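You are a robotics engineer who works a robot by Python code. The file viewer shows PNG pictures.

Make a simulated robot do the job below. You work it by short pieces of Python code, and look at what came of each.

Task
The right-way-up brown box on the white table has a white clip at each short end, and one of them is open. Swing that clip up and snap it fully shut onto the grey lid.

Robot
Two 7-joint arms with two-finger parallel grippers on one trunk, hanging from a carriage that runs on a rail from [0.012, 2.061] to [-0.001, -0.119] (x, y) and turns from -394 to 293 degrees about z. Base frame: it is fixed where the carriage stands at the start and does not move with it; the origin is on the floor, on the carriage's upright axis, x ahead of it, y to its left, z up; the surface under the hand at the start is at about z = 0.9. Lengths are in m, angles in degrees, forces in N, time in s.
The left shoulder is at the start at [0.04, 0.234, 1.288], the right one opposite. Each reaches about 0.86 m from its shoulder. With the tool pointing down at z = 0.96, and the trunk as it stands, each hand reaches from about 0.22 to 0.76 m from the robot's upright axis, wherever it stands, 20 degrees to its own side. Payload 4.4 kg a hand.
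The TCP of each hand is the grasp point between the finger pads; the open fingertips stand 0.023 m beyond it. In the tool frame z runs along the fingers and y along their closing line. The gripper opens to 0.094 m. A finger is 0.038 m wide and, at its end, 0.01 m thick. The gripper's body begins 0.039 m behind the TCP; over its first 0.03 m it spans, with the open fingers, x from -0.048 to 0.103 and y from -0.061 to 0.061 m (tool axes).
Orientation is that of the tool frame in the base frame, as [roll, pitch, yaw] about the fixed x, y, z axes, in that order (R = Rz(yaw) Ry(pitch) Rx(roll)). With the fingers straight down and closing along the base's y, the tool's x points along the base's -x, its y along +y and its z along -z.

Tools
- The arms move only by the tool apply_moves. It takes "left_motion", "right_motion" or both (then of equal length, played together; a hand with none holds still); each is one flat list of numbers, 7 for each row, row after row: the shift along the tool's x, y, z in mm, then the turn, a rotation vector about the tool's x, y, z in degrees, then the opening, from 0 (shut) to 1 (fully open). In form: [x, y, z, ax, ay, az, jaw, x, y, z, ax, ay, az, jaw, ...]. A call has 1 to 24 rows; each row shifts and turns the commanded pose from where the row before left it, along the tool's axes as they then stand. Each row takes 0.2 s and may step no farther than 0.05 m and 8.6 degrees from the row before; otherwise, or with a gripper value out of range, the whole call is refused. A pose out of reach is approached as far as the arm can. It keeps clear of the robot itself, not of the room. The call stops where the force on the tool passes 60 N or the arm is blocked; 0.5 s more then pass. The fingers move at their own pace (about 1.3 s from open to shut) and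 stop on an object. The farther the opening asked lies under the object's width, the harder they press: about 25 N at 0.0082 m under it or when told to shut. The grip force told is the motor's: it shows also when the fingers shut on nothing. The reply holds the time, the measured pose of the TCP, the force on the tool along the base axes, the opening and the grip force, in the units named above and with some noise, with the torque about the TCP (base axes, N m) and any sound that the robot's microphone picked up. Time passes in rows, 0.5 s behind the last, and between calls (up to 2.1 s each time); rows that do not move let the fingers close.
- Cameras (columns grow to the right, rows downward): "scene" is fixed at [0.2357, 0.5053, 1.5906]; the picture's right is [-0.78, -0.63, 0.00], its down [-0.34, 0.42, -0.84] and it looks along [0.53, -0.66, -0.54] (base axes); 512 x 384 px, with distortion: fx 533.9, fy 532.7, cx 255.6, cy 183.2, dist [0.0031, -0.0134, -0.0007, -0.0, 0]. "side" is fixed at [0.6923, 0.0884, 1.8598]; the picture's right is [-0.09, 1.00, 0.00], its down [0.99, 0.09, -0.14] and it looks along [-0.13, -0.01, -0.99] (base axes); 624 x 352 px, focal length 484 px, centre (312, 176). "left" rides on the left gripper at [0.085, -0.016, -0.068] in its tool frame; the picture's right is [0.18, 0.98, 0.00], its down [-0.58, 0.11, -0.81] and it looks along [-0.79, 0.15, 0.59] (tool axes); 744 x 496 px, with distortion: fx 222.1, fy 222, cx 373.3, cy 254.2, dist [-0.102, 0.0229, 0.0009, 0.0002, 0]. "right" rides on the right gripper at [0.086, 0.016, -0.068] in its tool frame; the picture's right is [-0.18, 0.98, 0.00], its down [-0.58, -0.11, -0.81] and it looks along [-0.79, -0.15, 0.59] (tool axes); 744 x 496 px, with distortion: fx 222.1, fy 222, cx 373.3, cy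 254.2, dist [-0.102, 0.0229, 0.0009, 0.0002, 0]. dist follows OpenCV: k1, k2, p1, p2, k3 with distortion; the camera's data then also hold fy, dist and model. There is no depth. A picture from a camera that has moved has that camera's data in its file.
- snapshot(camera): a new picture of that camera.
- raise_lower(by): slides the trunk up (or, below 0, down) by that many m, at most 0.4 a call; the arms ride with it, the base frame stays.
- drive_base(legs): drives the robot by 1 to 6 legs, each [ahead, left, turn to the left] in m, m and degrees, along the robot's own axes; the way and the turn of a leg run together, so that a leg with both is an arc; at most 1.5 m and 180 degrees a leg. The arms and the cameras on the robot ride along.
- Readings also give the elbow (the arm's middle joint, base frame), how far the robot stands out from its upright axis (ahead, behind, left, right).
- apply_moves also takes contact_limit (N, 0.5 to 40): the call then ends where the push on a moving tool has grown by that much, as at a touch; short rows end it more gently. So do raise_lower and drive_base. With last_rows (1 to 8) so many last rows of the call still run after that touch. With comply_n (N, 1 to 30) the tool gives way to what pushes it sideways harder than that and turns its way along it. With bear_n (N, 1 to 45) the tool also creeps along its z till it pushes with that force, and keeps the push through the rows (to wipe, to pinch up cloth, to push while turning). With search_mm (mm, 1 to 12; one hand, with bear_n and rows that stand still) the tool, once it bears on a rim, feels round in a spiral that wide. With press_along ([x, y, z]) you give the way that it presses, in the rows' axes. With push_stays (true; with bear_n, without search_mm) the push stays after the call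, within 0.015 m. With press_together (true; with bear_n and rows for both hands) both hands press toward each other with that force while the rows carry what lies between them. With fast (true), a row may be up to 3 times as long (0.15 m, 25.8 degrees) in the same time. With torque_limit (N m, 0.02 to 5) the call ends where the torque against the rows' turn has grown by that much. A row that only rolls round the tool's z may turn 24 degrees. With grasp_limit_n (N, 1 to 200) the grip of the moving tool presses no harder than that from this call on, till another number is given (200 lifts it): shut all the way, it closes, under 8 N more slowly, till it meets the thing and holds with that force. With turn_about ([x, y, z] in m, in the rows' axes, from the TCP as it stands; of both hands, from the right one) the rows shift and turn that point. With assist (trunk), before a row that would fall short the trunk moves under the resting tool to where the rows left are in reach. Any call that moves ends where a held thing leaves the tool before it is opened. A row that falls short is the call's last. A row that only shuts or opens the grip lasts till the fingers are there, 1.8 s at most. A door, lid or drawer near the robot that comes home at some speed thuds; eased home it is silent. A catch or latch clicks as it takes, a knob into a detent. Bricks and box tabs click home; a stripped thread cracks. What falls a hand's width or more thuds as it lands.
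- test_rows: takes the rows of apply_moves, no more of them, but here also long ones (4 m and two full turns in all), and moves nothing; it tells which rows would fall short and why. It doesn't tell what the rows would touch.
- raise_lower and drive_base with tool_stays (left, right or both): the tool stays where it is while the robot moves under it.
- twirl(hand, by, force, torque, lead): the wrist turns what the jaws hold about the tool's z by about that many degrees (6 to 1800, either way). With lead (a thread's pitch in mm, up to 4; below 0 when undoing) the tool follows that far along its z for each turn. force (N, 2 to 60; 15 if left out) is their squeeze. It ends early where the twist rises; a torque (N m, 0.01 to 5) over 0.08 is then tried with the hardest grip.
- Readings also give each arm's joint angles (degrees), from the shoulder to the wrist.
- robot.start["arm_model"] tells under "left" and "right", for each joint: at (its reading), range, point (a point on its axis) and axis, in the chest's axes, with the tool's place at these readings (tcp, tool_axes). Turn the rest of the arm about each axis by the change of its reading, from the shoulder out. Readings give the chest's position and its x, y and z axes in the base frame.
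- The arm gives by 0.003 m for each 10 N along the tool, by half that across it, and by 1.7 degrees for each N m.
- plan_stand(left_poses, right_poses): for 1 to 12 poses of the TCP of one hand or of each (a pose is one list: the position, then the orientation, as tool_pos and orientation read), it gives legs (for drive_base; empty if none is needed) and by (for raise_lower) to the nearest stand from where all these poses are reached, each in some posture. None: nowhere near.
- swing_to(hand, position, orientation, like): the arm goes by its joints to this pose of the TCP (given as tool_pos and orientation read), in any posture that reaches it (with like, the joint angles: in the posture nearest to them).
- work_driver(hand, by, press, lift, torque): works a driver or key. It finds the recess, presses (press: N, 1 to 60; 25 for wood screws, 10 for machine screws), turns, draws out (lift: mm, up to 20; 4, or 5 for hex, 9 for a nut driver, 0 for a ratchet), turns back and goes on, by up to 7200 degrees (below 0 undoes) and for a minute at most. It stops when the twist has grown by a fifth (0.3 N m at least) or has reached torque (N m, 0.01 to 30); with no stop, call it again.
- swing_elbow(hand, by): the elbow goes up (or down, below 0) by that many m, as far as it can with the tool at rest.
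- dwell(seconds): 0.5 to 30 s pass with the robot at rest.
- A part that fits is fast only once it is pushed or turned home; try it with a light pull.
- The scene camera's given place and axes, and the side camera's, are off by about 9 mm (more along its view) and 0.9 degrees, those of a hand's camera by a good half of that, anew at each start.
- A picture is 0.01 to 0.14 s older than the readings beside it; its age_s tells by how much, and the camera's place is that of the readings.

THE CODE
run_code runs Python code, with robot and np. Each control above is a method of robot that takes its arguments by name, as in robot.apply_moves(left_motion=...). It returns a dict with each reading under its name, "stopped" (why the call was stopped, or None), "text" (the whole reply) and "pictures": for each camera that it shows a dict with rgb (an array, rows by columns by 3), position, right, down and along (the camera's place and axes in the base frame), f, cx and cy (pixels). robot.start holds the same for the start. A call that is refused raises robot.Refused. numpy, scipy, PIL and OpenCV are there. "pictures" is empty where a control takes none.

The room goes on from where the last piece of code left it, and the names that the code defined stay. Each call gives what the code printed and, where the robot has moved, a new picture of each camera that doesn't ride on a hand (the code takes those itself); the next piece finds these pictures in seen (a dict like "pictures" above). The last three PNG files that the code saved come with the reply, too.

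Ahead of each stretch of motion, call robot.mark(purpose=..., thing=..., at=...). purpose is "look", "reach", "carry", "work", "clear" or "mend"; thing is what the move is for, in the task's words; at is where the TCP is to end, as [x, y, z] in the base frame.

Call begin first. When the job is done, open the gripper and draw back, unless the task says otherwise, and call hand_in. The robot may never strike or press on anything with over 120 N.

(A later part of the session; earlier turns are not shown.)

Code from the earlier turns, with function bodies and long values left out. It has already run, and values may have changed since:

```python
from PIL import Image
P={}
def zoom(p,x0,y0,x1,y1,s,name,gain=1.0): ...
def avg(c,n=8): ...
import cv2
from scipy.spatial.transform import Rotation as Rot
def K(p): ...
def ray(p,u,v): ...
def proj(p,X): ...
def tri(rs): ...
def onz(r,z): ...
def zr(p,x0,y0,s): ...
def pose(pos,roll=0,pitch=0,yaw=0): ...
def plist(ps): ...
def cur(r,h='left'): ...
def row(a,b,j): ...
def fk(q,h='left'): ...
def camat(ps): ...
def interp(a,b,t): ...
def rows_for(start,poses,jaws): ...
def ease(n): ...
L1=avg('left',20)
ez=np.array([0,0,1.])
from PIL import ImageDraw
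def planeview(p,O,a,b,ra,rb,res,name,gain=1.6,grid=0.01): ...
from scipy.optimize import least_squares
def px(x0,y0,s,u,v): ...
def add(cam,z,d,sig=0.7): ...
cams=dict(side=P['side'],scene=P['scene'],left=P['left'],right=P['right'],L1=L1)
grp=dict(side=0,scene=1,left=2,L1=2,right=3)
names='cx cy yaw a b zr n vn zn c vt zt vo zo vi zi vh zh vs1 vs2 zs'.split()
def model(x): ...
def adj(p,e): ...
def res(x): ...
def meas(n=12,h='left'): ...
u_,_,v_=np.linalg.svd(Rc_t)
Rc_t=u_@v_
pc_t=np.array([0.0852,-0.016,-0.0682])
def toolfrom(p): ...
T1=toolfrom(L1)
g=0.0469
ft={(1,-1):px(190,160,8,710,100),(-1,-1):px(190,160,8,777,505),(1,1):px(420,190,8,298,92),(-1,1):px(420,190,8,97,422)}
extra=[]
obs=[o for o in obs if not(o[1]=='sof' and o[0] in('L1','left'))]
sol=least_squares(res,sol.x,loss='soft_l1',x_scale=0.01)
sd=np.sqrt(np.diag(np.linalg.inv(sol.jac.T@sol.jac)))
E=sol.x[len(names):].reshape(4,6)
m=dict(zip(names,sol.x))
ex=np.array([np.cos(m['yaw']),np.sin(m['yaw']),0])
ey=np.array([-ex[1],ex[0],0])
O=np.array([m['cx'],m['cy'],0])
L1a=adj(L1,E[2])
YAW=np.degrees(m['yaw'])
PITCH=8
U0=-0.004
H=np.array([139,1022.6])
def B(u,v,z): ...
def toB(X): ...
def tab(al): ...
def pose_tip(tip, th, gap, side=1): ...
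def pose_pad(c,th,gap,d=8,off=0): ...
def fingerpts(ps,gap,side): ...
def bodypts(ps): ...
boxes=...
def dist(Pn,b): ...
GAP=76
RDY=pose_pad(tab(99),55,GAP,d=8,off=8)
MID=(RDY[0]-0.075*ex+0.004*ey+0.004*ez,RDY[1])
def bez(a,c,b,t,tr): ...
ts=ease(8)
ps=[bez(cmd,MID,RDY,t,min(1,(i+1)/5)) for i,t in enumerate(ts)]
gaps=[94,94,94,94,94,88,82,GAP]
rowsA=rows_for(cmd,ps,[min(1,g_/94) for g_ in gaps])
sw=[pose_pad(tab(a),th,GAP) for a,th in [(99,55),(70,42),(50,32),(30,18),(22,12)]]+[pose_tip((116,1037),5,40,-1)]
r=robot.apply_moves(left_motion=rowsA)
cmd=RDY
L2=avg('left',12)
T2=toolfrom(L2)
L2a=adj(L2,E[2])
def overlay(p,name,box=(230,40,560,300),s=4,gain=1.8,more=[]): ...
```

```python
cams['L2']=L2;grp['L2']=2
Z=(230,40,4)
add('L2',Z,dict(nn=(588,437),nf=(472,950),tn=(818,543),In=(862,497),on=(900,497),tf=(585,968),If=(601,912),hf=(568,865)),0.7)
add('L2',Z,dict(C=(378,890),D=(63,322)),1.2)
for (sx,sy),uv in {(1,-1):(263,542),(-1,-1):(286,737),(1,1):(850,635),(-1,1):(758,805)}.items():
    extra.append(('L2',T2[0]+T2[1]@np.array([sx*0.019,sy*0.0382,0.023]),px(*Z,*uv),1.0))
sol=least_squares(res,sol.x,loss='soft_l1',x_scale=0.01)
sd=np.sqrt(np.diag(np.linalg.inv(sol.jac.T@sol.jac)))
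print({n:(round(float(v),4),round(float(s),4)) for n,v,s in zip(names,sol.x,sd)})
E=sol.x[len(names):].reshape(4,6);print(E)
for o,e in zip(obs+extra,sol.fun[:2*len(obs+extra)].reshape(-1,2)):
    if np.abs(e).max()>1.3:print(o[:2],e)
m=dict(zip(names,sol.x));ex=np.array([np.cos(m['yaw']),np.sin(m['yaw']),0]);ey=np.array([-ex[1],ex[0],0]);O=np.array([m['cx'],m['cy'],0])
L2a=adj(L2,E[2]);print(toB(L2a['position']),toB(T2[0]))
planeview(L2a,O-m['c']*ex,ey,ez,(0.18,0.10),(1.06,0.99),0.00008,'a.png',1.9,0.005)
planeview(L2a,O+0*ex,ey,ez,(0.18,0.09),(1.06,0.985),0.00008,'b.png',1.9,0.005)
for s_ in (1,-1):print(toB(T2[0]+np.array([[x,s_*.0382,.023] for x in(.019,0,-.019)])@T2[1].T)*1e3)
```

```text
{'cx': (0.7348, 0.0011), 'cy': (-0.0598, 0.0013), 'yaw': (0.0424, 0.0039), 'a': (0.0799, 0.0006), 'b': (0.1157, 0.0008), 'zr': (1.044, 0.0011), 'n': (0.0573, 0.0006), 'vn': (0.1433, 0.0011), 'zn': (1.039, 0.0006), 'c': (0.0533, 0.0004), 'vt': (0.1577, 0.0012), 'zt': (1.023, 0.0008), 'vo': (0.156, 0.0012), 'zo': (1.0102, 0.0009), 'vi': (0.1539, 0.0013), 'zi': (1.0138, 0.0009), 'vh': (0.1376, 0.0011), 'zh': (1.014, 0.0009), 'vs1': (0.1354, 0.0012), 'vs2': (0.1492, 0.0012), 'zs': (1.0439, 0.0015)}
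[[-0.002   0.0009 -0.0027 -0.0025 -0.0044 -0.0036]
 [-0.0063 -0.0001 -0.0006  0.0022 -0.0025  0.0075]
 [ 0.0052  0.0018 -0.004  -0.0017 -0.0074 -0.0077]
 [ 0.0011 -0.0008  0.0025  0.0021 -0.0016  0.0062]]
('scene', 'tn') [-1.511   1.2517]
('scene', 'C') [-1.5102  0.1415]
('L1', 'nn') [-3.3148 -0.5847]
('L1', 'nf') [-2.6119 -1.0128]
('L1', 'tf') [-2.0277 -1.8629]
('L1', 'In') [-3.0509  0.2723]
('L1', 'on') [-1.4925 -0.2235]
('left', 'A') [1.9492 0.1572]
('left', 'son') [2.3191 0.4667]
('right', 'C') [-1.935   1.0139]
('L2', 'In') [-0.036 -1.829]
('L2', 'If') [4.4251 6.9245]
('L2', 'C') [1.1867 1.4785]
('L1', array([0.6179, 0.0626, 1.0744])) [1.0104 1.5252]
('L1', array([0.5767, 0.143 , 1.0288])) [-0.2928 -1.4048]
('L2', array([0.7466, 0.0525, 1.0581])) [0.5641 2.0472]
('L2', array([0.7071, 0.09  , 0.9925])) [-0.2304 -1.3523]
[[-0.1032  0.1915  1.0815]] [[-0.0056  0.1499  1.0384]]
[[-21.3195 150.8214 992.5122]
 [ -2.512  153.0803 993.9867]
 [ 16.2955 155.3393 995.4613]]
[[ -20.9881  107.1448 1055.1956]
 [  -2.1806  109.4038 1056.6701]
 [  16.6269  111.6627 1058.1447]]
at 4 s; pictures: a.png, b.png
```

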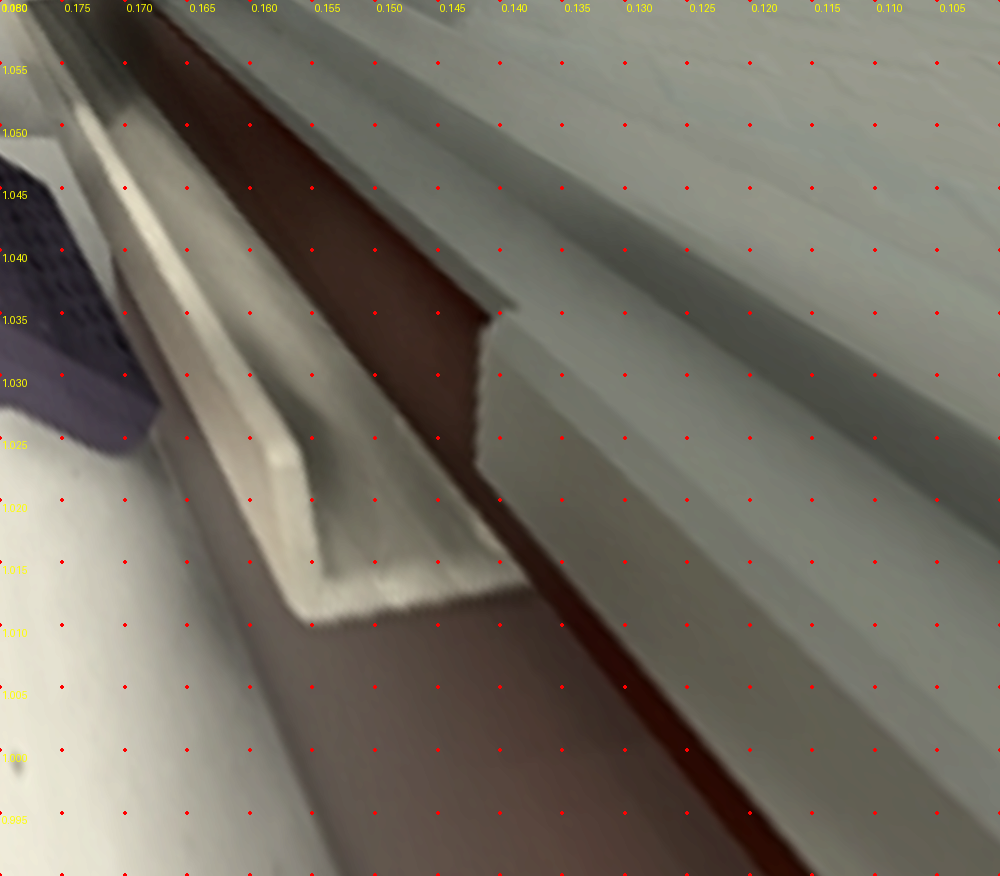

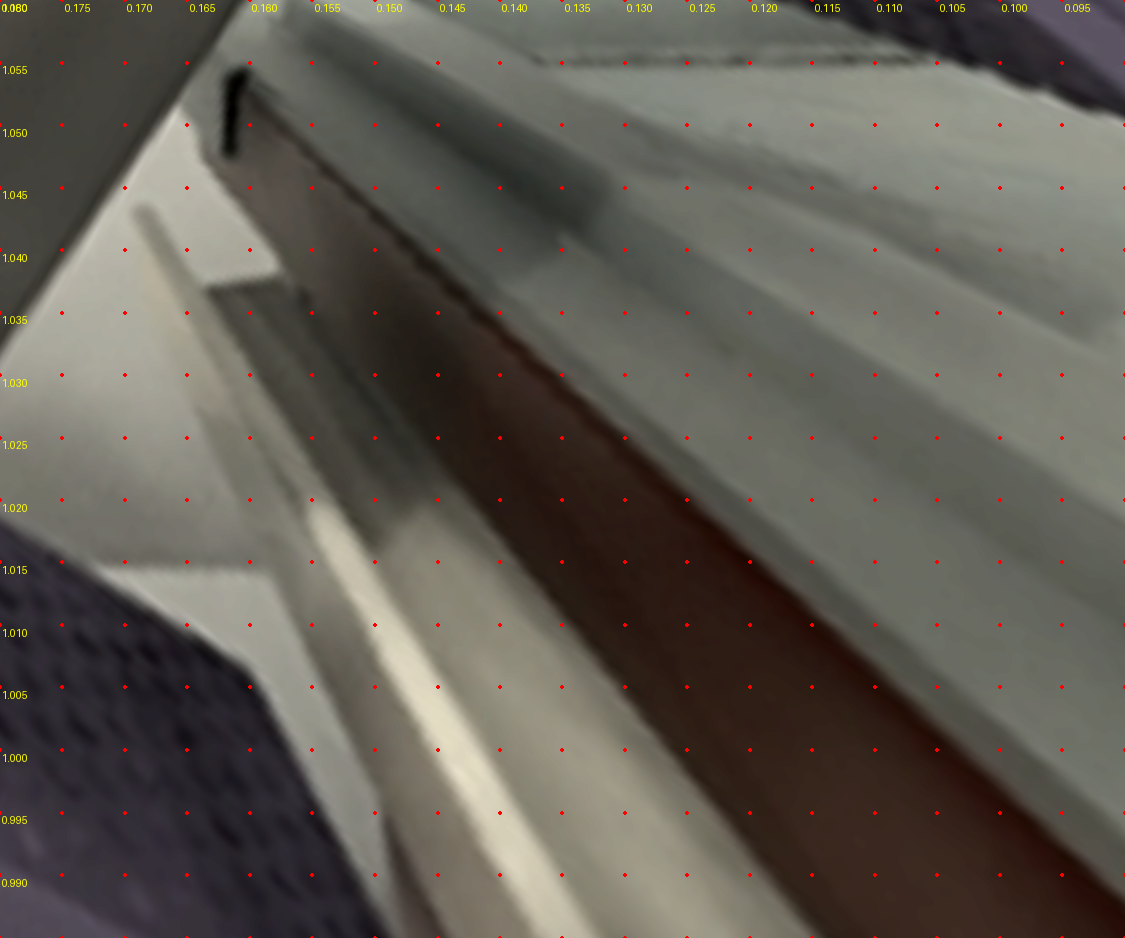

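```python
YAW=np.degrees(m['yaw']);U0=-0.002
H=np.array([138.5,1023.5])
def tab(al): a=np.radians(52.5-al);return H+24.7*np.array([np.cos(a),np.sin(a)])
GAP=76.4
plan=[(101,58,10.5,5),(98,60,12,2),(88,60,12,1),(77,57,11.5,0),(66,52,11,0),(56,46,10.5,0),(48,39,10,0),(41,32,10,0),(36,25,10,0),(33,18,10,0)]
sw=[pose_pad(tab(a),th,GAP,d,off) for a,th,d,off in plan]
for p_ in sw:
    print((toB(p_[0]+np.array([[0,0,0],[0,GAP/2e3,.023],[0.019,-GAP/2e3,.023]])@p_[1].T)*1e3)[:,1:].round(1).tolist(), round(min(dist(bodypts(p_),b) for b in boxes.values()),1))
cmd=T2
rowsB=rows_for(cmd,sw,[76/94]*len(sw));print(np.reshape(rowsB,(-1,7)).round(1))
t=robot.test_rows(left_motion=rowsB)['text'];print(t)
assert 'every row' in t
robot.mark(purpose='work',thing='open white clip',at=[float(v) for v in sw[-1][0]])
r=robot.apply_moves(left_motion=rowsB,contact_limit=6);print(r['text'])
cmd=sw[-1]
L3=avg('left',12);T3=toolfrom(L3);print(T3[0]-cmd[0],Rot.from_matrix(cmd[1].T@T3[1]).as_rotvec(degrees=True))
L3a=adj(L3,E[2])
overlay(L3a,'a.png')
planeview(L3a,O-m['c']*ex,ey,ez,(0.18,0.10),(1.07,1.0),0.00008,'b.png',1.9,0.005)
```

```text
[[147.7, 1039.7], [148.6, 995.2], [105.9, 1058.6]] 25.3
[[147.0, 1042.6], [146.4, 998.2], [105.9, 1063.0]] 25.9
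[[149.3, 1046.8], [148.7, 1002.3], [108.2, 1067.1]] 30.0
[[149.6, 1051.4], [151.3, 1007.0], [107.5, 1069.6]] 33.4
[[148.3, 1055.1], [153.8, 1011.0], [104.7, 1069.5]] 35.3
[[145.4, 1058.0], [155.6, 1014.7], [100.6, 1067.8]] 36.4
[[141.5, 1059.4], [156.8, 1017.7], [95.8, 1063.7]] 37.0
[[137.1, 1059.5], [157.4, 1019.9], [91.2, 1058.2]] 37.0
[[133.0, 1058.2], [158.0, 1021.5], [87.6, 1051.3]] 36.8
[[129.4, 1055.7], [158.7, 1022.2], [85.2, 1043.3]] 35.8
[[-0.2 -2.3  1.1  2.9  0.2 -0.2  0.8]
 [-0.1 -2.8 -1.   2.   0.  -0.3  0.8]
 [-0.6 -2.4 -4.   0.   0.   0.   0.8]
 [-0.4 -3.9 -2.6 -3.  -0.   0.4  0.8]
 [-0.1 -3.8 -0.8 -5.   0.   0.7  0.8]
 [ 0.1 -4.   0.4 -5.9 -0.   0.8  0.8]
 [ 0.3 -3.8  1.9 -6.9  0.   1.   0.8]
 [ 0.4 -3.5  2.7 -6.9  0.   1.   0.8]
 [ 0.5 -2.8  3.2 -6.9  0.   1.   0.8]
 [ 0.5 -2.2  3.8 -6.9  0.   1.   0.8]]
every row is in reach
time_s: 6.8
left_tool_pos: [0.7227, 0.0687, 1.0537]
left_orientation: [-162.0, 7.8, -175.0]
left_wrist_force: [0.0, 0.1, -0.7]
left_ft_torque: [0.02, 0.02, 0.01]
left_finger_gap: 0.0764
left_grasp_force: 0.1
left_joint angles: [76.0, 8.8, -69.6, 43.3, 77.4, -75.2, 34.3]
left_elbow: [0.4087, 0.2578, 1.2058]
right_tool_pos: [0.5954, -0.1836, 1.2806]
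right_orientation: [180.0, 0.0, 180.0]
right_wrist_force: [0.0, 0.9, 0.2]
right_ft_torque: [0.0, 0.01, 0.0]
right_finger_gap: 0.0937
right_grasp_force: 0.0
right_joint angles: [94.1, 29.8, -70.6, 79.4, -90.4, 111.7, -129.9]
right_elbow: [0.3756, -0.3952, 1.3229]
left joints allow a turn about the tool's z of: [200.0, -140.0]
trunk travel left (down, up): [-0.425, 0.345]
robot x, y, heading: [0.0016, -0.0005, 0.2]
stands out: [0.765, 0.094, 0.343, 0.476]
chest position: [0.0011, -0.0006, 1.2867]
chest axes: [[1.0, 0.0, 0.0], [0.0, 1.0, -0.0003], [0.0, 0.0003, 1.0]]
[-0.0004 -0.0011 -0.0007] [-0.2163 -0.2183 -0.1598]
at 7 s; pictures: scene, side, a.png, b.png
```

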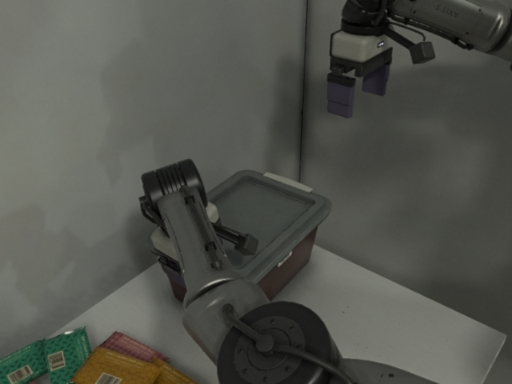

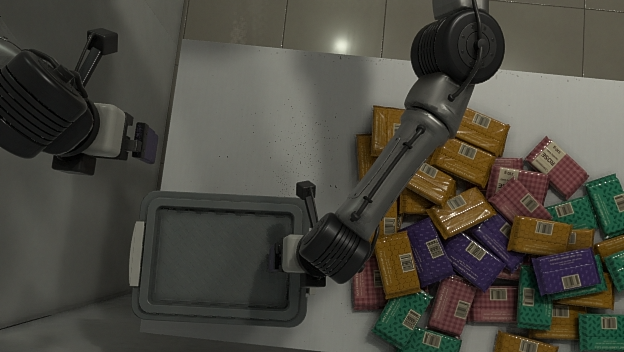

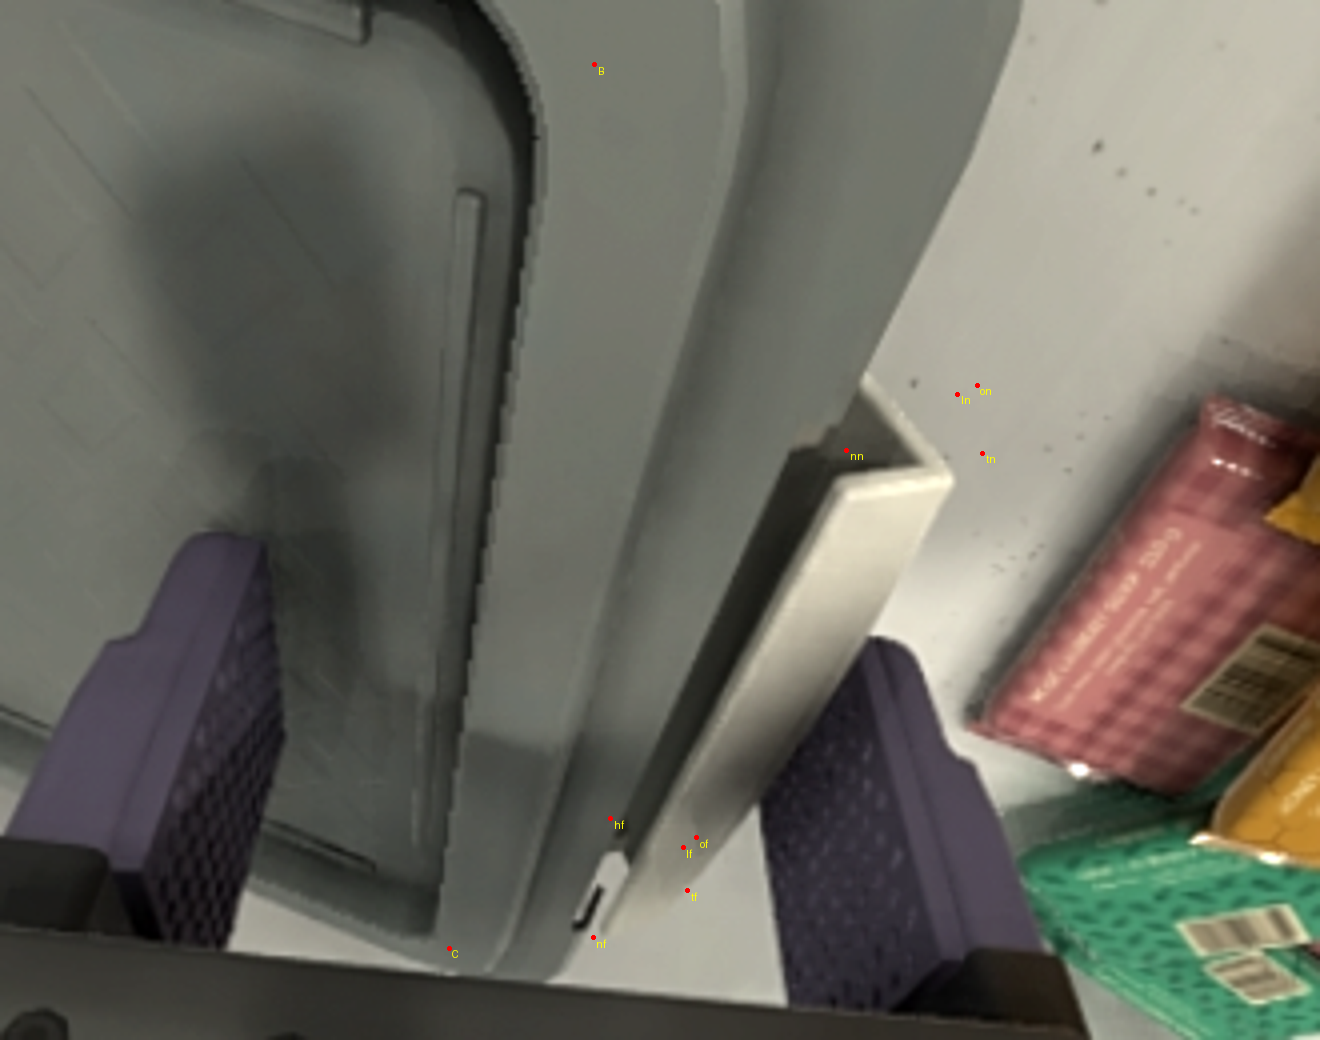

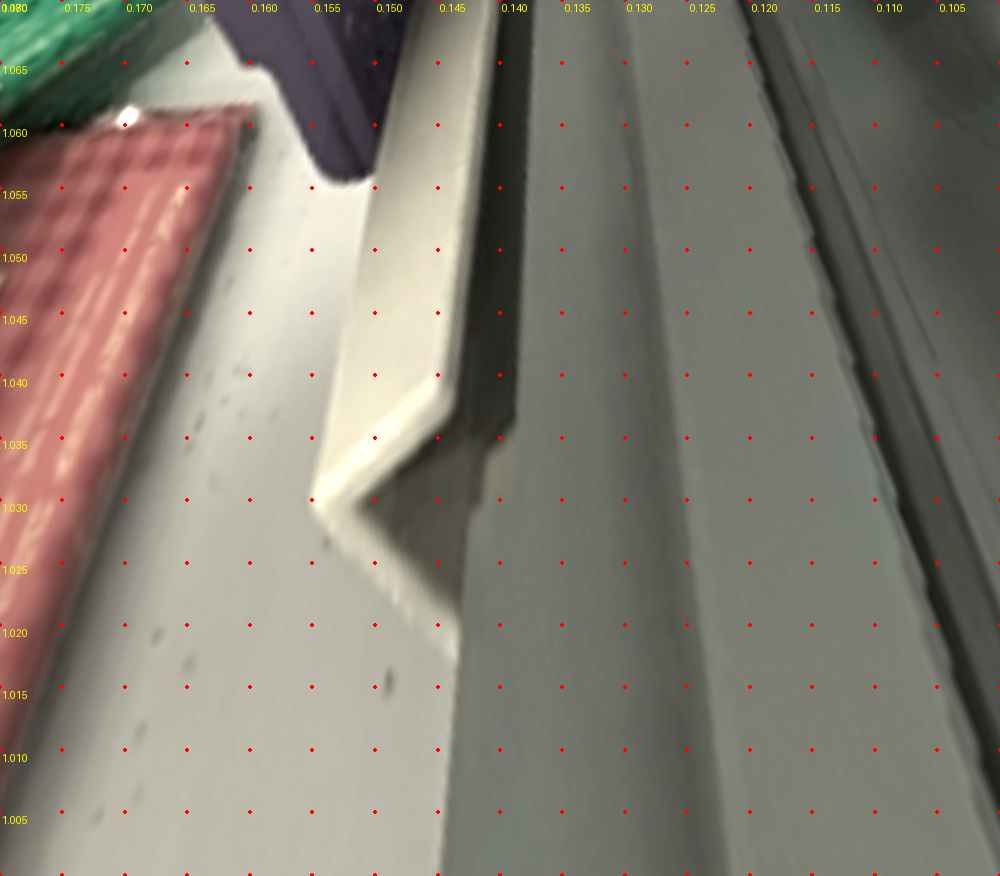

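```python
Sd3=avg('side',10);Sda=adj(Sd3,E[0]);S0a=adj(P['side'],E[0])
def shift(pa,pb,box):
    x0,y0,x1,y1=box
    a=cv2.cvtColor(pa['rgb'],cv2.COLOR_RGB2GRAY).astype(np.float32);b=cv2.cvtColor(pb['rgb'],cv2.COLOR_RGB2GRAY).astype(np.float32)
    W=np.array([[1,0,x0-2],[0,1,y0]],np.float32)
    cc,W=cv2.findTransformECC(a[y0:y1,x0:x1],b,W,cv2.MOTION_TRANSLATION,(3,100,1e-5),None,1)
    return cc,W[0,2]-x0,W[1,2]-y0
print(shift(P['side'],Sd3,(136,215,170,235)),shift(P['side'],Sd3,(135,275,165,312)))
print(toB(L3a['position']),toB(T3[0]))
for s_ in (1,-1):print(toB(T3[0]+np.array([[x,s_*.0382,.023] for x in(.019,0,-.019)])@T3[1].T)*1e3)
planeview(L3a,O+1.044*ez,ey,ex,(0.175,0.075),(0.09,-0.095),0.00018,'a.png',1.9,0.01)
planeview(L3a,O+1.028*ez,ey,ex,(0.175,0.075),(0.09,-0.095),0.00018,'b.png',1.9,0.01)
planeview(Sda,O+1.044*ez,ey,ex,(0.18,-0.18),(0.12,-0.12),0.0003,'c.png',2.2,0.02)
```

```text
(0.9823304031175059, np.float32(-2.6933289), np.float32(-0.10119629)) (0.9855307594809931, np.float32(-2.8657227), np.float32(-0.205719))
[[-0.1033  0.1353  1.1144]] [[-0.0056  0.1284  1.055 ]]
[[ -21.2639  156.8934 1019.1153]
 [  -2.4591  157.7829 1021.6821]
 [  16.3457  158.6725 1024.2489]]
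[[ -21.0122   84.1545 1042.481 ]
 [  -2.2074   85.0441 1045.0478]
 [  16.5974   85.9337 1047.6146]]
at 7 s; pictures: a.png, b.png, c.png
```

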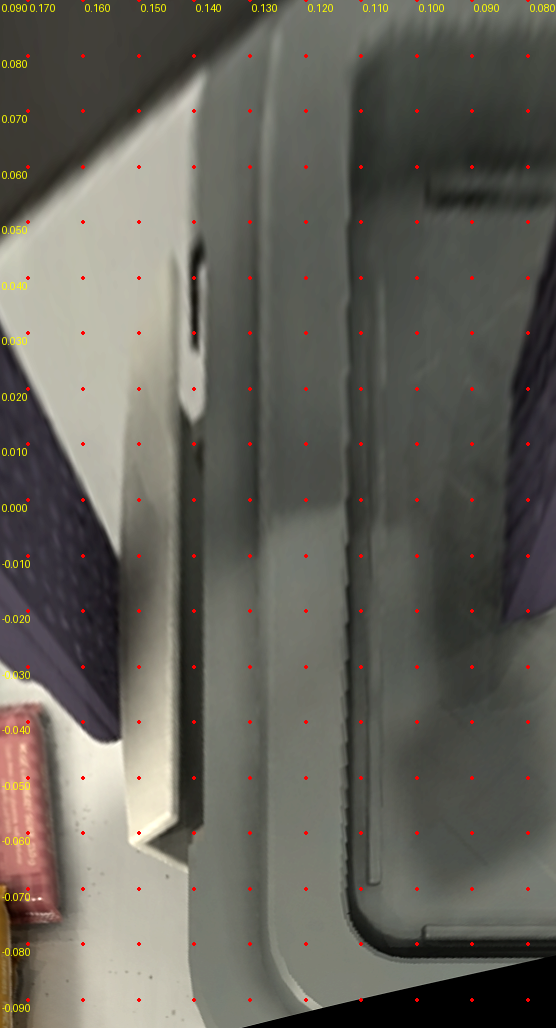

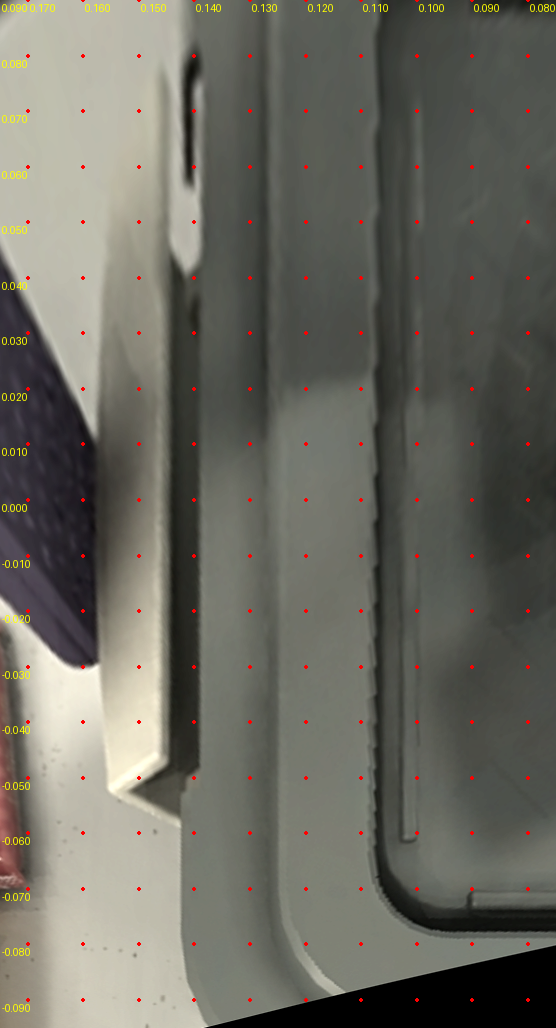

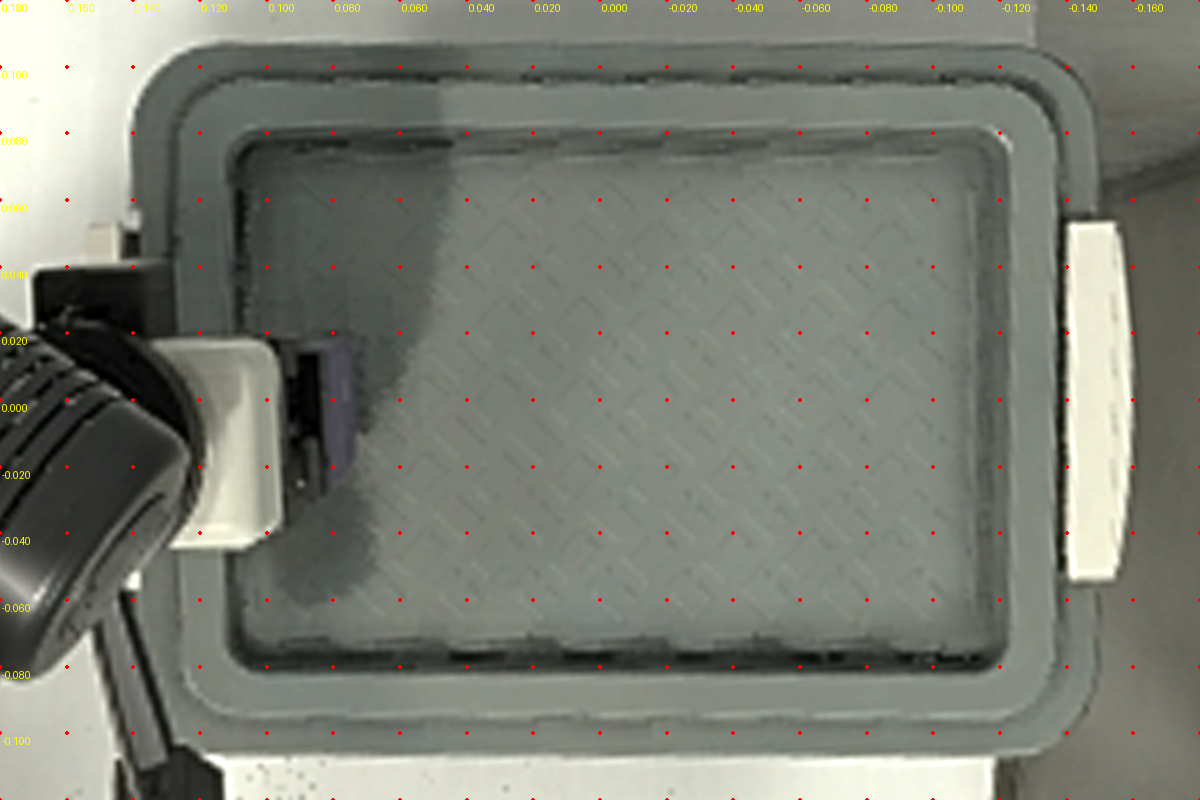

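```python
H=np.array([134.0,1023.0]);U0=-0.0024
cmd=T3
tip0=np.array([157.8,1021.7]);tip1=np.array([156.2,1018.7])
gs=np.linspace(76.4,52,7)[1:];n=len(gs)
ps=[pose_tip(tip0+(tip1-tip0)*(i+1)/n,17.8+(22-17.8)*(i+1)/n,gs[i]) for i in range(n)]
ps=[interp(cmd,ps[0],0.3)]+ps
jaws=[(g_-0.4)/94 for g_ in list(gs)+[gs[-1]]]
rowsC=rows_for(cmd,ps,jaws);print(np.reshape(rowsC,(-1,7)).round(2))
robot.mark(purpose='work',thing='open white clip',at=[float(v) for v in ps[-1][0]])
r=robot.apply_moves(left_motion=rowsC,contact_limit=5);print(r['text'])
cmd=ps[-1]
def look(tag=''):
    L=avg('left',10);T=toolfrom(L);La=adj(L,E[2]);g_=r['left_finger_gap']
    print('err',T[0]-cmd[0],Rot.from_matrix(cmd[1].T@T[1]).as_rotvec(degrees=True))
    for s_ in (1,-1):print((toB(T[0]+np.array([[x,s_*g_/2,.023] for x in(.019,0,-.019)])@T[1].T)*1e3).round(1).tolist())
    zoom(L,230,40,560,300,4,'a.png',1.8)
    planeview(La,O-m['c']*ex,ey,ez,(0.175,0.095),(1.07,1.0),0.00008,'b.png',1.9,0.005)
    Sx=avg('side',6);print('box shift px',shift(P['side'],Sx,(136,215,170,235)),shift(P['side'],Sx,(135,275,165,312)))
    return La,T
L4a,T4=look()
```

```text
[[-0.    0.67  0.03  0.21  0.07  0.03  0.77]
 [-0.01  1.56  0.06  0.5   0.15  0.06  0.72]
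 [ 0.02  2.22  0.14  0.69 -0.   -0.1   0.68]
 [ 0.02  2.23  0.17  0.69 -0.   -0.1   0.64]
 [ 0.03  2.23  0.19  0.69  0.   -0.1   0.59]
 [ 0.03  2.24  0.22  0.69  0.   -0.1   0.55]
 [ 0.03  2.25  0.24  0.69 -0.   -0.1   0.55]]
time_s: 8.5
left_tool_pos: [0.7231, 0.0798, 1.0487]
left_orientation: [-158.1, 7.4, -174.5]
left_wrist_force: [-0.9, -1.5, 2.1]
left_ft_torque: [-0.01, 0.04, 0.05]
left_finger_gap: 0.0516
left_grasp_force: 0.6
left_joint angles: [74.2, 11.1, -67.2, 45.0, 79.3, -73.9, 32.6]
left_elbow: [0.4006, 0.2761, 1.1943]
right_tool_pos: [0.5954, -0.1835, 1.2806]
right_orientation: [180.0, 0.0, 180.0]
right_wrist_force: [-0.4, 0.2, 0.0]
right_ft_torque: [-0.02, 0.01, -0.01]
right_finger_gap: 0.0937
right_grasp_force: 0.0
right_joint angles: [94.1, 29.8, -70.6, 79.4, -90.4, 111.7, -129.8]
right_elbow: [0.3756, -0.3952, 1.3229]
left joints allow a turn about the tool's z of: [200.0, -140.0]
trunk travel left (down, up): [-0.425, 0.345]
robot x, y, heading: [0.0016, -0.0005, 0.2]
stands out: [0.764, 0.094, 0.36, 0.476]
chest position: [0.0012, -0.0004, 1.2867]
chest axes: [[1.0, -0.0001, 0.0001], [0.0001, 1.0, -0.0001], [-0.0001, 0.0001, 1.0]]
err [-0.0006 -0.     -0.0003] [-0.2136  0.0389 -0.1593]
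[[-21.9, 155.1, 1016.1], [-3.1, 156.1, 1018.6], [15.7, 157.1, 1021.0]]
[[-21.7, 107.2, 1035.3], [-2.9, 108.2, 1037.7], [15.9, 109.2, 1040.1]]
box shift px (0.9684446534027659, np.float32(-3.8649292), np.float32(-0.52352905)) (0.9481598965343315, np.float32(-3.8419647), np.float32(-0.5148926))
at 9 s; pictures: scene, side, a.png, b.png
```

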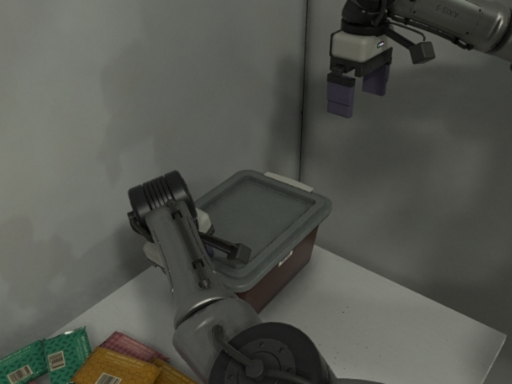

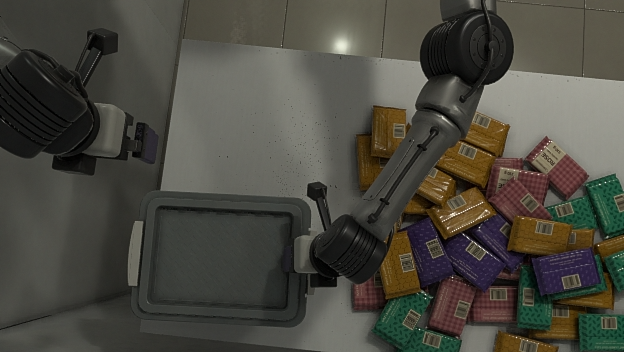

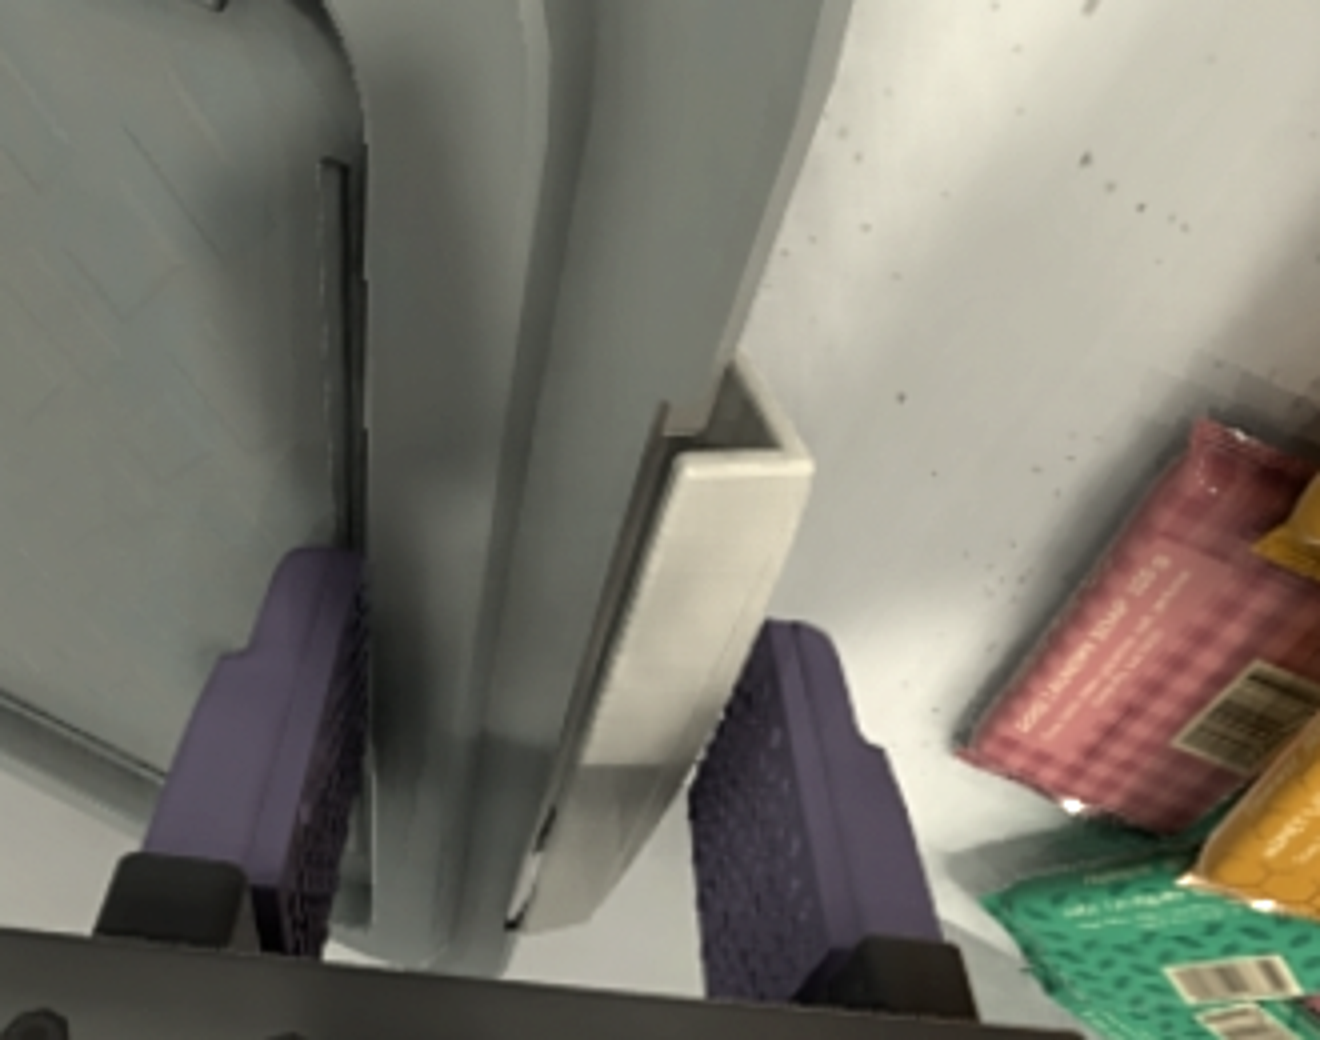

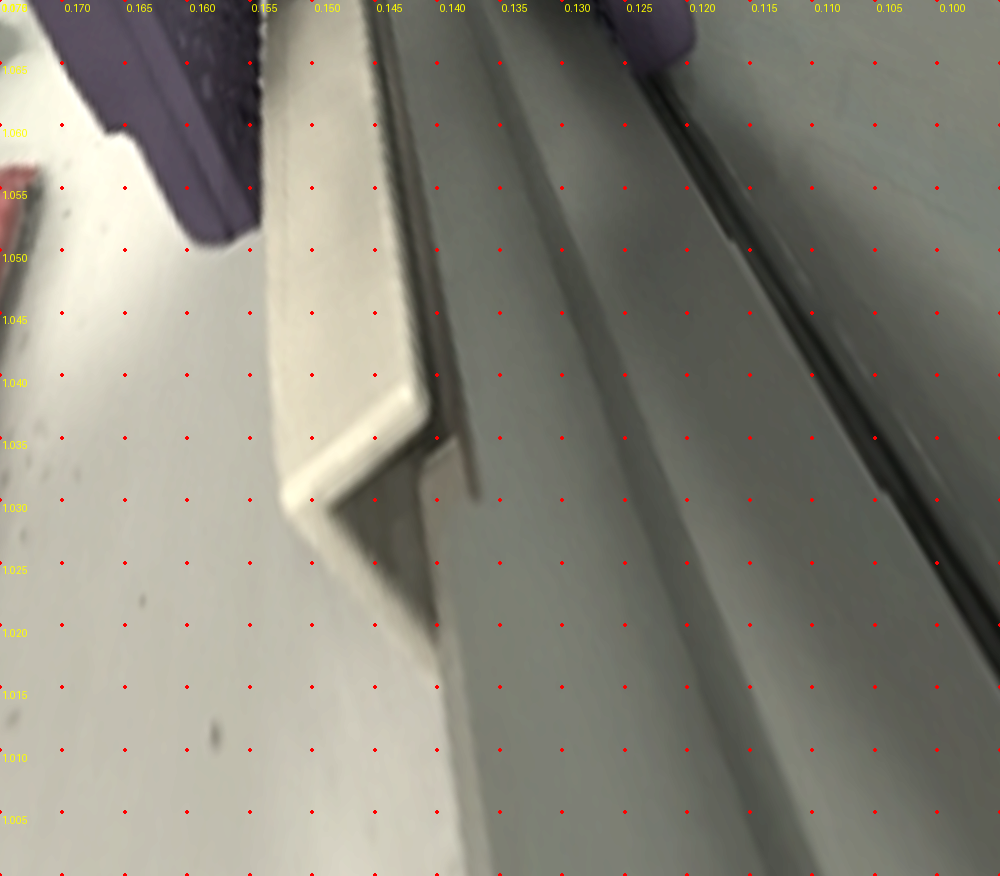

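```python
H=np.array([132.3,1023.0]);Wl=np.array([110.6,1044.0]);U0=-0.0029
cmd=T4
def pinch(al,th):
    t=np.radians(th);yt=np.array([np.cos(t),-np.sin(t)]);gap=(tab(al)-Wl)@yt
    tip=np.array([Wl[0]-(1044-1037.9)*np.tan(t),1037.9])
    return pose_tip(tip,th,gap,-1),gap
pl_=[(42,21.8),(42,21.5),(36,19.3),(29,16.3),(21,13),(13,10),(6,7.2),(0,4.5),(0,4.5),(0,4.5),(0,4.5)]
ps=[pinch(*a)[0] for a in pl_];print([round(pinch(*a)[1],1) for a in pl_])
jaws=np.array([46,42.5,39,35.5,32,28,24,20,20,20,20])/94
rowsD=rows_for(cmd,ps,jaws);print(np.reshape(rowsD,(-1,7)).round(2))
robot.mark(purpose='work',thing='open white clip',at=[float(v) for v in ps[-1][0]])
r=robot.apply_moves(left_motion=rowsD,contact_limit=15);print(r['text'])
cmd=ps[-1]
L5a,T5=look()
```

```text
[np.float64(48.8), np.float64(48.8), np.float64(47.5), np.float64(45.7), np.float64(43.5), np.float64(41.1), np.float64(38.8), np.float64(36.7), np.float64(36.7), np.float64(36.7), np.float64(36.7)]
[[-0.09 -1.49 -0.14  0.02 -0.04  0.19  0.49]
 [-0.02 -0.08 -0.14 -0.3   0.    0.04  0.45]
 [-0.14 -1.33 -0.98 -2.18  0.    0.31  0.41]
 [-0.18 -1.77 -1.27 -2.97 -0.    0.42  0.38]
 [-0.18 -2.09 -1.31 -3.27 -0.    0.46  0.34]
 [-0.16 -2.11 -1.11 -2.97  0.    0.42  0.3 ]
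 [-0.14 -1.97 -0.96 -2.77  0.    0.39  0.26]
 [-0.12 -1.83 -0.87 -2.67  0.    0.38  0.21]
 [ 0.    0.    0.    0.    0.    0.    0.21]
 [ 0.    0.    0.    0.    0.    0.    0.21]
 [ 0.    0.    0.    0.    0.    0.    0.21]]
time_s: 10.9
left_tool_pos: [0.7231, 0.0707, 1.0582]
left_orientation: [-174.4, 7.8, -176.9]
left_wrist_force: [-0.1, 0.3, 0.0]
left_mean force: [0.36, 0.74, 0.54]
left_ft_torque: [-0.41, 0.12, 0.05]
left_finger_gap: 0.037
left_grasp_force: 25.3
left_joint angles: [79.0, 4.9, -74.2, 39.2, 71.6, -81.1, 35.4]
left_elbow: [0.4117, 0.2338, 1.2248]
right_tool_pos: [0.5954, -0.1833, 1.2806]
right_orientation: [180.0, 0.0, 180.0]
right_wrist_force: [0.1, -0.8, -0.3]
right_mean force: [0.07, -0.2, -0.24]
right_ft_torque: [-0.01, 0.01, 0.01]
right_finger_gap: 0.0937
right_grasp_force: 0.1
right_joint angles: [94.1, 29.8, -70.6, 79.4, -90.4, 111.7, -129.9]
right_elbow: [0.3756, -0.3952, 1.3229]
left joints allow a turn about the tool's z of: [200.0, -140.0]
trunk travel left (down, up): [-0.425, 0.345]
robot x, y, heading: [0.0016, -0.0005, 0.2]
stands out: [0.765, 0.094, 0.316, 0.476]
chest position: [0.0011, -0.0004, 1.2867]
chest axes: [[1.0, 0.0, 0.0], [0.0, 1.0, 0.0], [0.0, 0.0, 1.0]]
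heard: click
err [-0.0006 -0.0003 -0.0001] [1.029  0.2046 0.0121]
[[-22.3, 146.0, 1032.0], [-3.5, 146.2, 1034.6], [15.3, 146.4, 1037.1]]
[[-22.4, 109.1, 1035.6], [-3.6, 109.3, 1038.1], [15.2, 109.5, 1040.7]]
box shift px (0.9689342973005948, np.float32(-3.4327545), np.float32(-1.6532898)) (0.9490078869061489, np.float32(-3.700943), np.float32(-1.7145996))
at 16 s; pictures: scene, side, a.png, b.png
```

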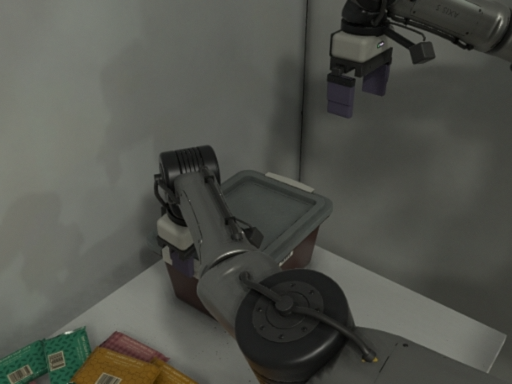

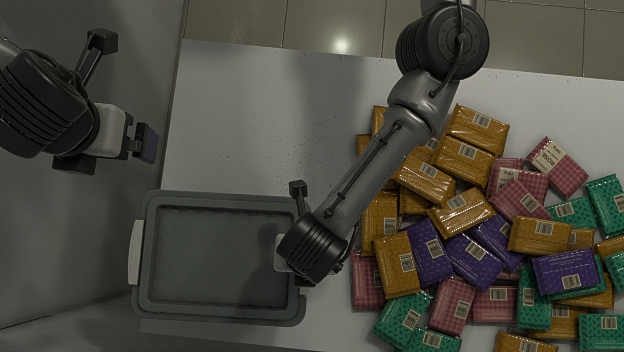

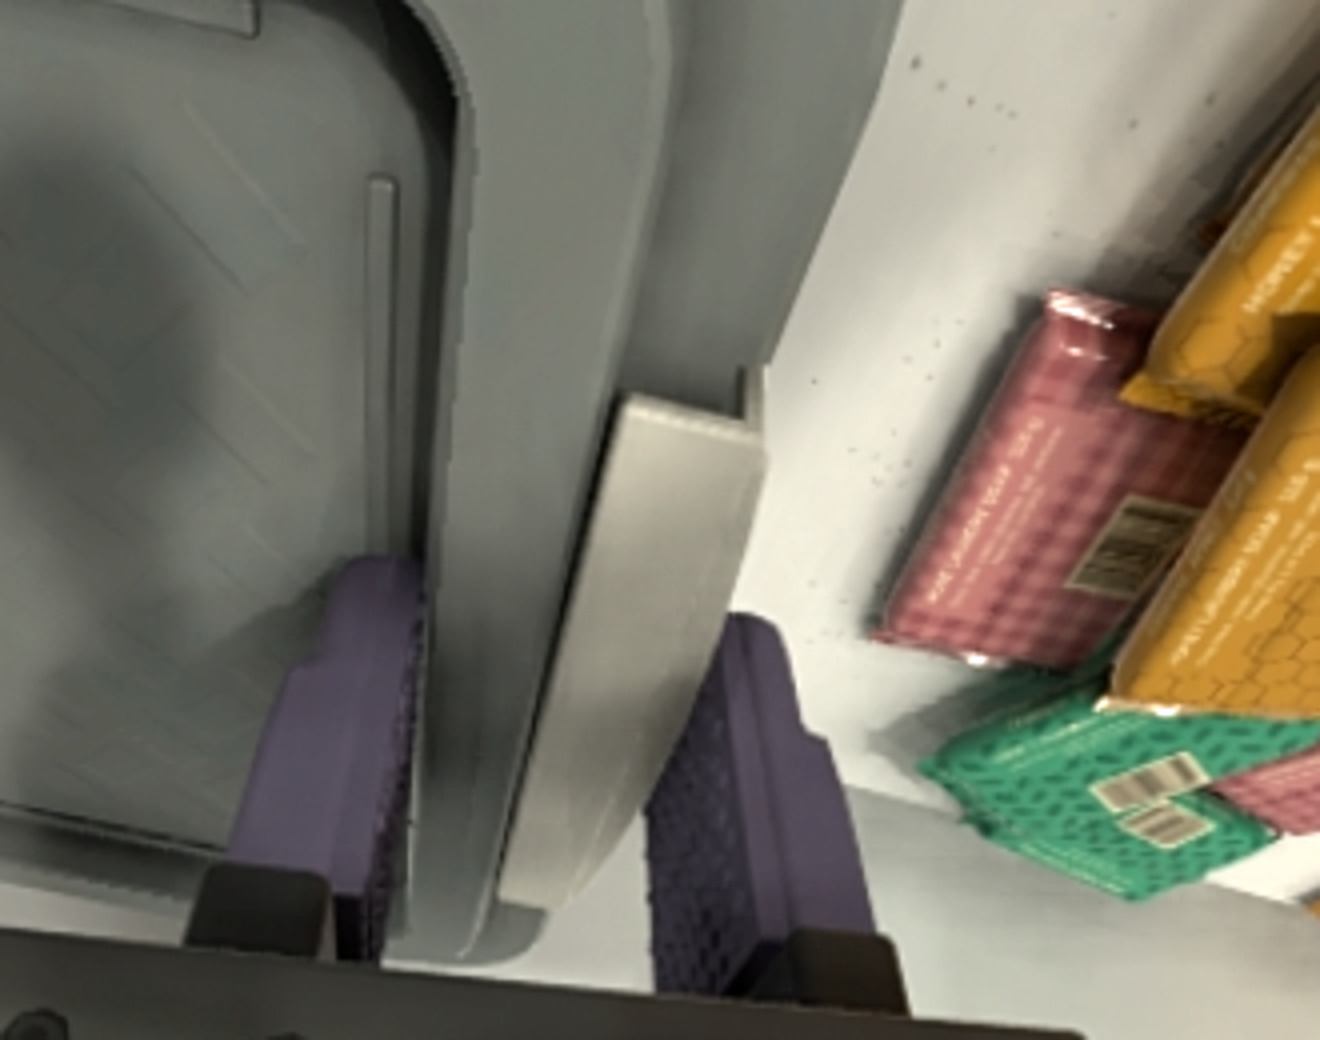

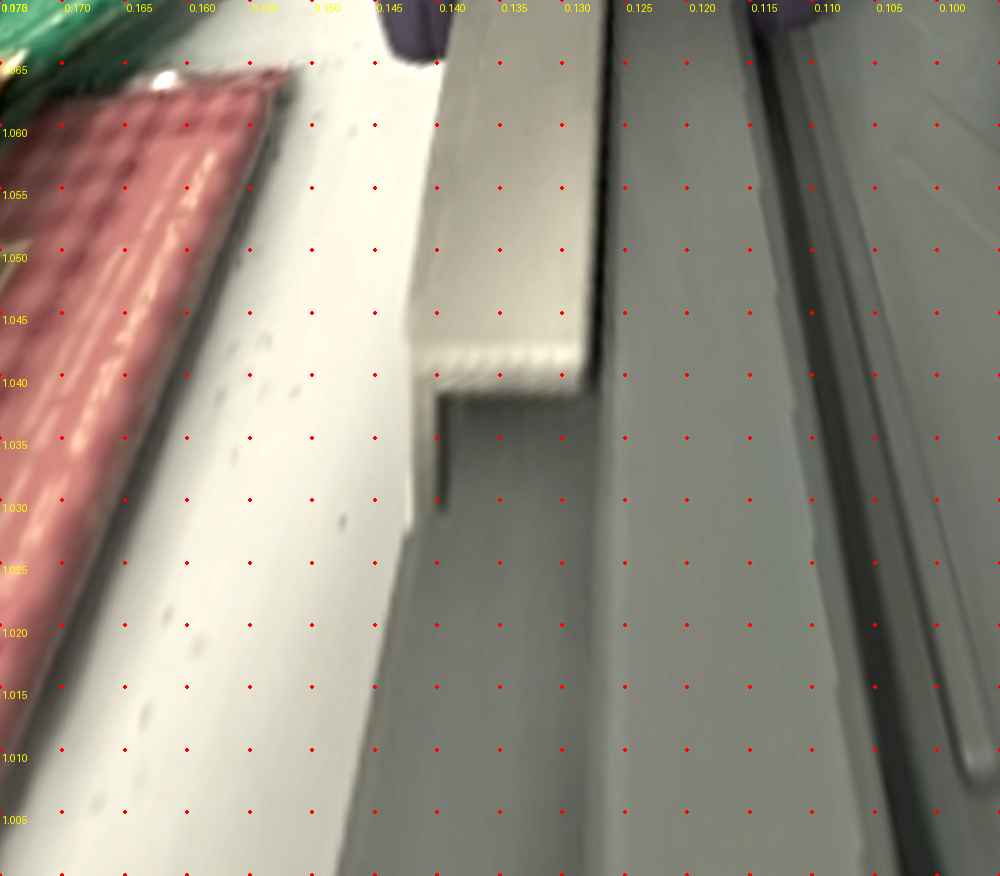

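```python
END=pose([0.62,0.16,1.18],4.5,8,YAW)
UP=(cmd[0]+np.array([0,0,0.11]),cmd[1])
ps=[cmd]+[bez(cmd,UP,END,t,t) for t in ease(7)]
rowsE=rows_for(cmd,ps,[0.58,0.7,0.85,1,1,1,1,1]);print(np.reshape(rowsE,(-1,7)).round(1))
robot.mark(purpose='clear',thing='white clip',at=[float(v) for v in END[0]])
r=robot.apply_moves(left_motion=rowsE);print(r['text'])
cmd=END
Sf=adj(avg('side',10),E[0]);Lf=avg('left',6);Cf=avg('scene',8)
print('box shift px',shift(P['side'],Sf,(136,215,170,235)),shift(P['side'],Sf,(135,275,165,312)))
planeview(Sf,O+1.044*ez,ey,ex,(0.18,-0.18),(0.12,-0.12),0.0003,'a.png',2.2,0.02)
zoom(Lf,150,40,480,290,4,'b.png',1.7)
zoom(Cf,135,160,345,340,5,'c.png',1.7)
```

```text
[[  0.    0.    0.    0.    0.    0.    0.6]
 [ -1.9  -0.7 -20.8   0.    0.    0.    0.7]
 [  1.    2.5 -27.3   0.    0.    0.    0.8]
 [  7.1   8.3 -28.2   0.    0.    0.    1. ]
 [ 14.3  15.  -25.    0.    0.    0.    1. ]
 [ 20.1  20.3 -19.2   0.    0.    0.    1. ]
 [ 21.9  21.6 -12.8   0.    0.    0.    1. ]
 [ 17.9  17.5  -7.1   0.    0.    0.    1. ]]
time_s: 18.9
left_tool_pos: [0.6188, 0.1603, 1.1796]
left_orientation: [-175.3, 8.5, -176.9]
left_wrist_force: [-0.5, -1.0, -0.3]
left_ft_torque: [-0.02, 0.02, -0.02]
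left_finger_gap: 0.0941
left_grasp_force: 0.0
left_joint angles: [82.1, 30.8, -70.2, 84.9, 77.4, -96.2, 53.6]
left_elbow: [0.3747, 0.397, 1.2593]
right_tool_pos: [0.5953, -0.1834, 1.2803]
right_orientation: [180.0, 0.0, 180.0]
right_wrist_force: [0.0, 0.6, -0.4]
right_ft_torque: [0.01, 0.0, 0.02]
right_finger_gap: 0.0937
right_grasp_force: 0.2
right_joint angles: [93.4, 30.1, -70.8, 80.0, -90.7, 111.0, -129.7]
right_elbow: [0.3784, -0.3996, 1.3239]
left joints allow a turn about the tool's z of: [220.0, -120.0]
trunk travel left (down, up): [-0.425, 0.345]
robot x, y, heading: [0.0016, -0.0005, 0.2]
stands out: [0.66, 0.094, 0.482, 0.478]
chest position: [-0.0003, -0.0003, 1.2951]
chest axes: [[1.0, -0.0001, 0.0], [0.0001, 1.0, 0.0], [0.0, 0.0, 1.0]]
box shift px (0.9710674906189766, np.float32(-3.514038), np.float32(-1.6601562)) (0.953569627465301, np.float32(-3.7776794), np.float32(-1.6802063))
at 19 s; pictures: scene, side, a.png, b.png, c.png
```

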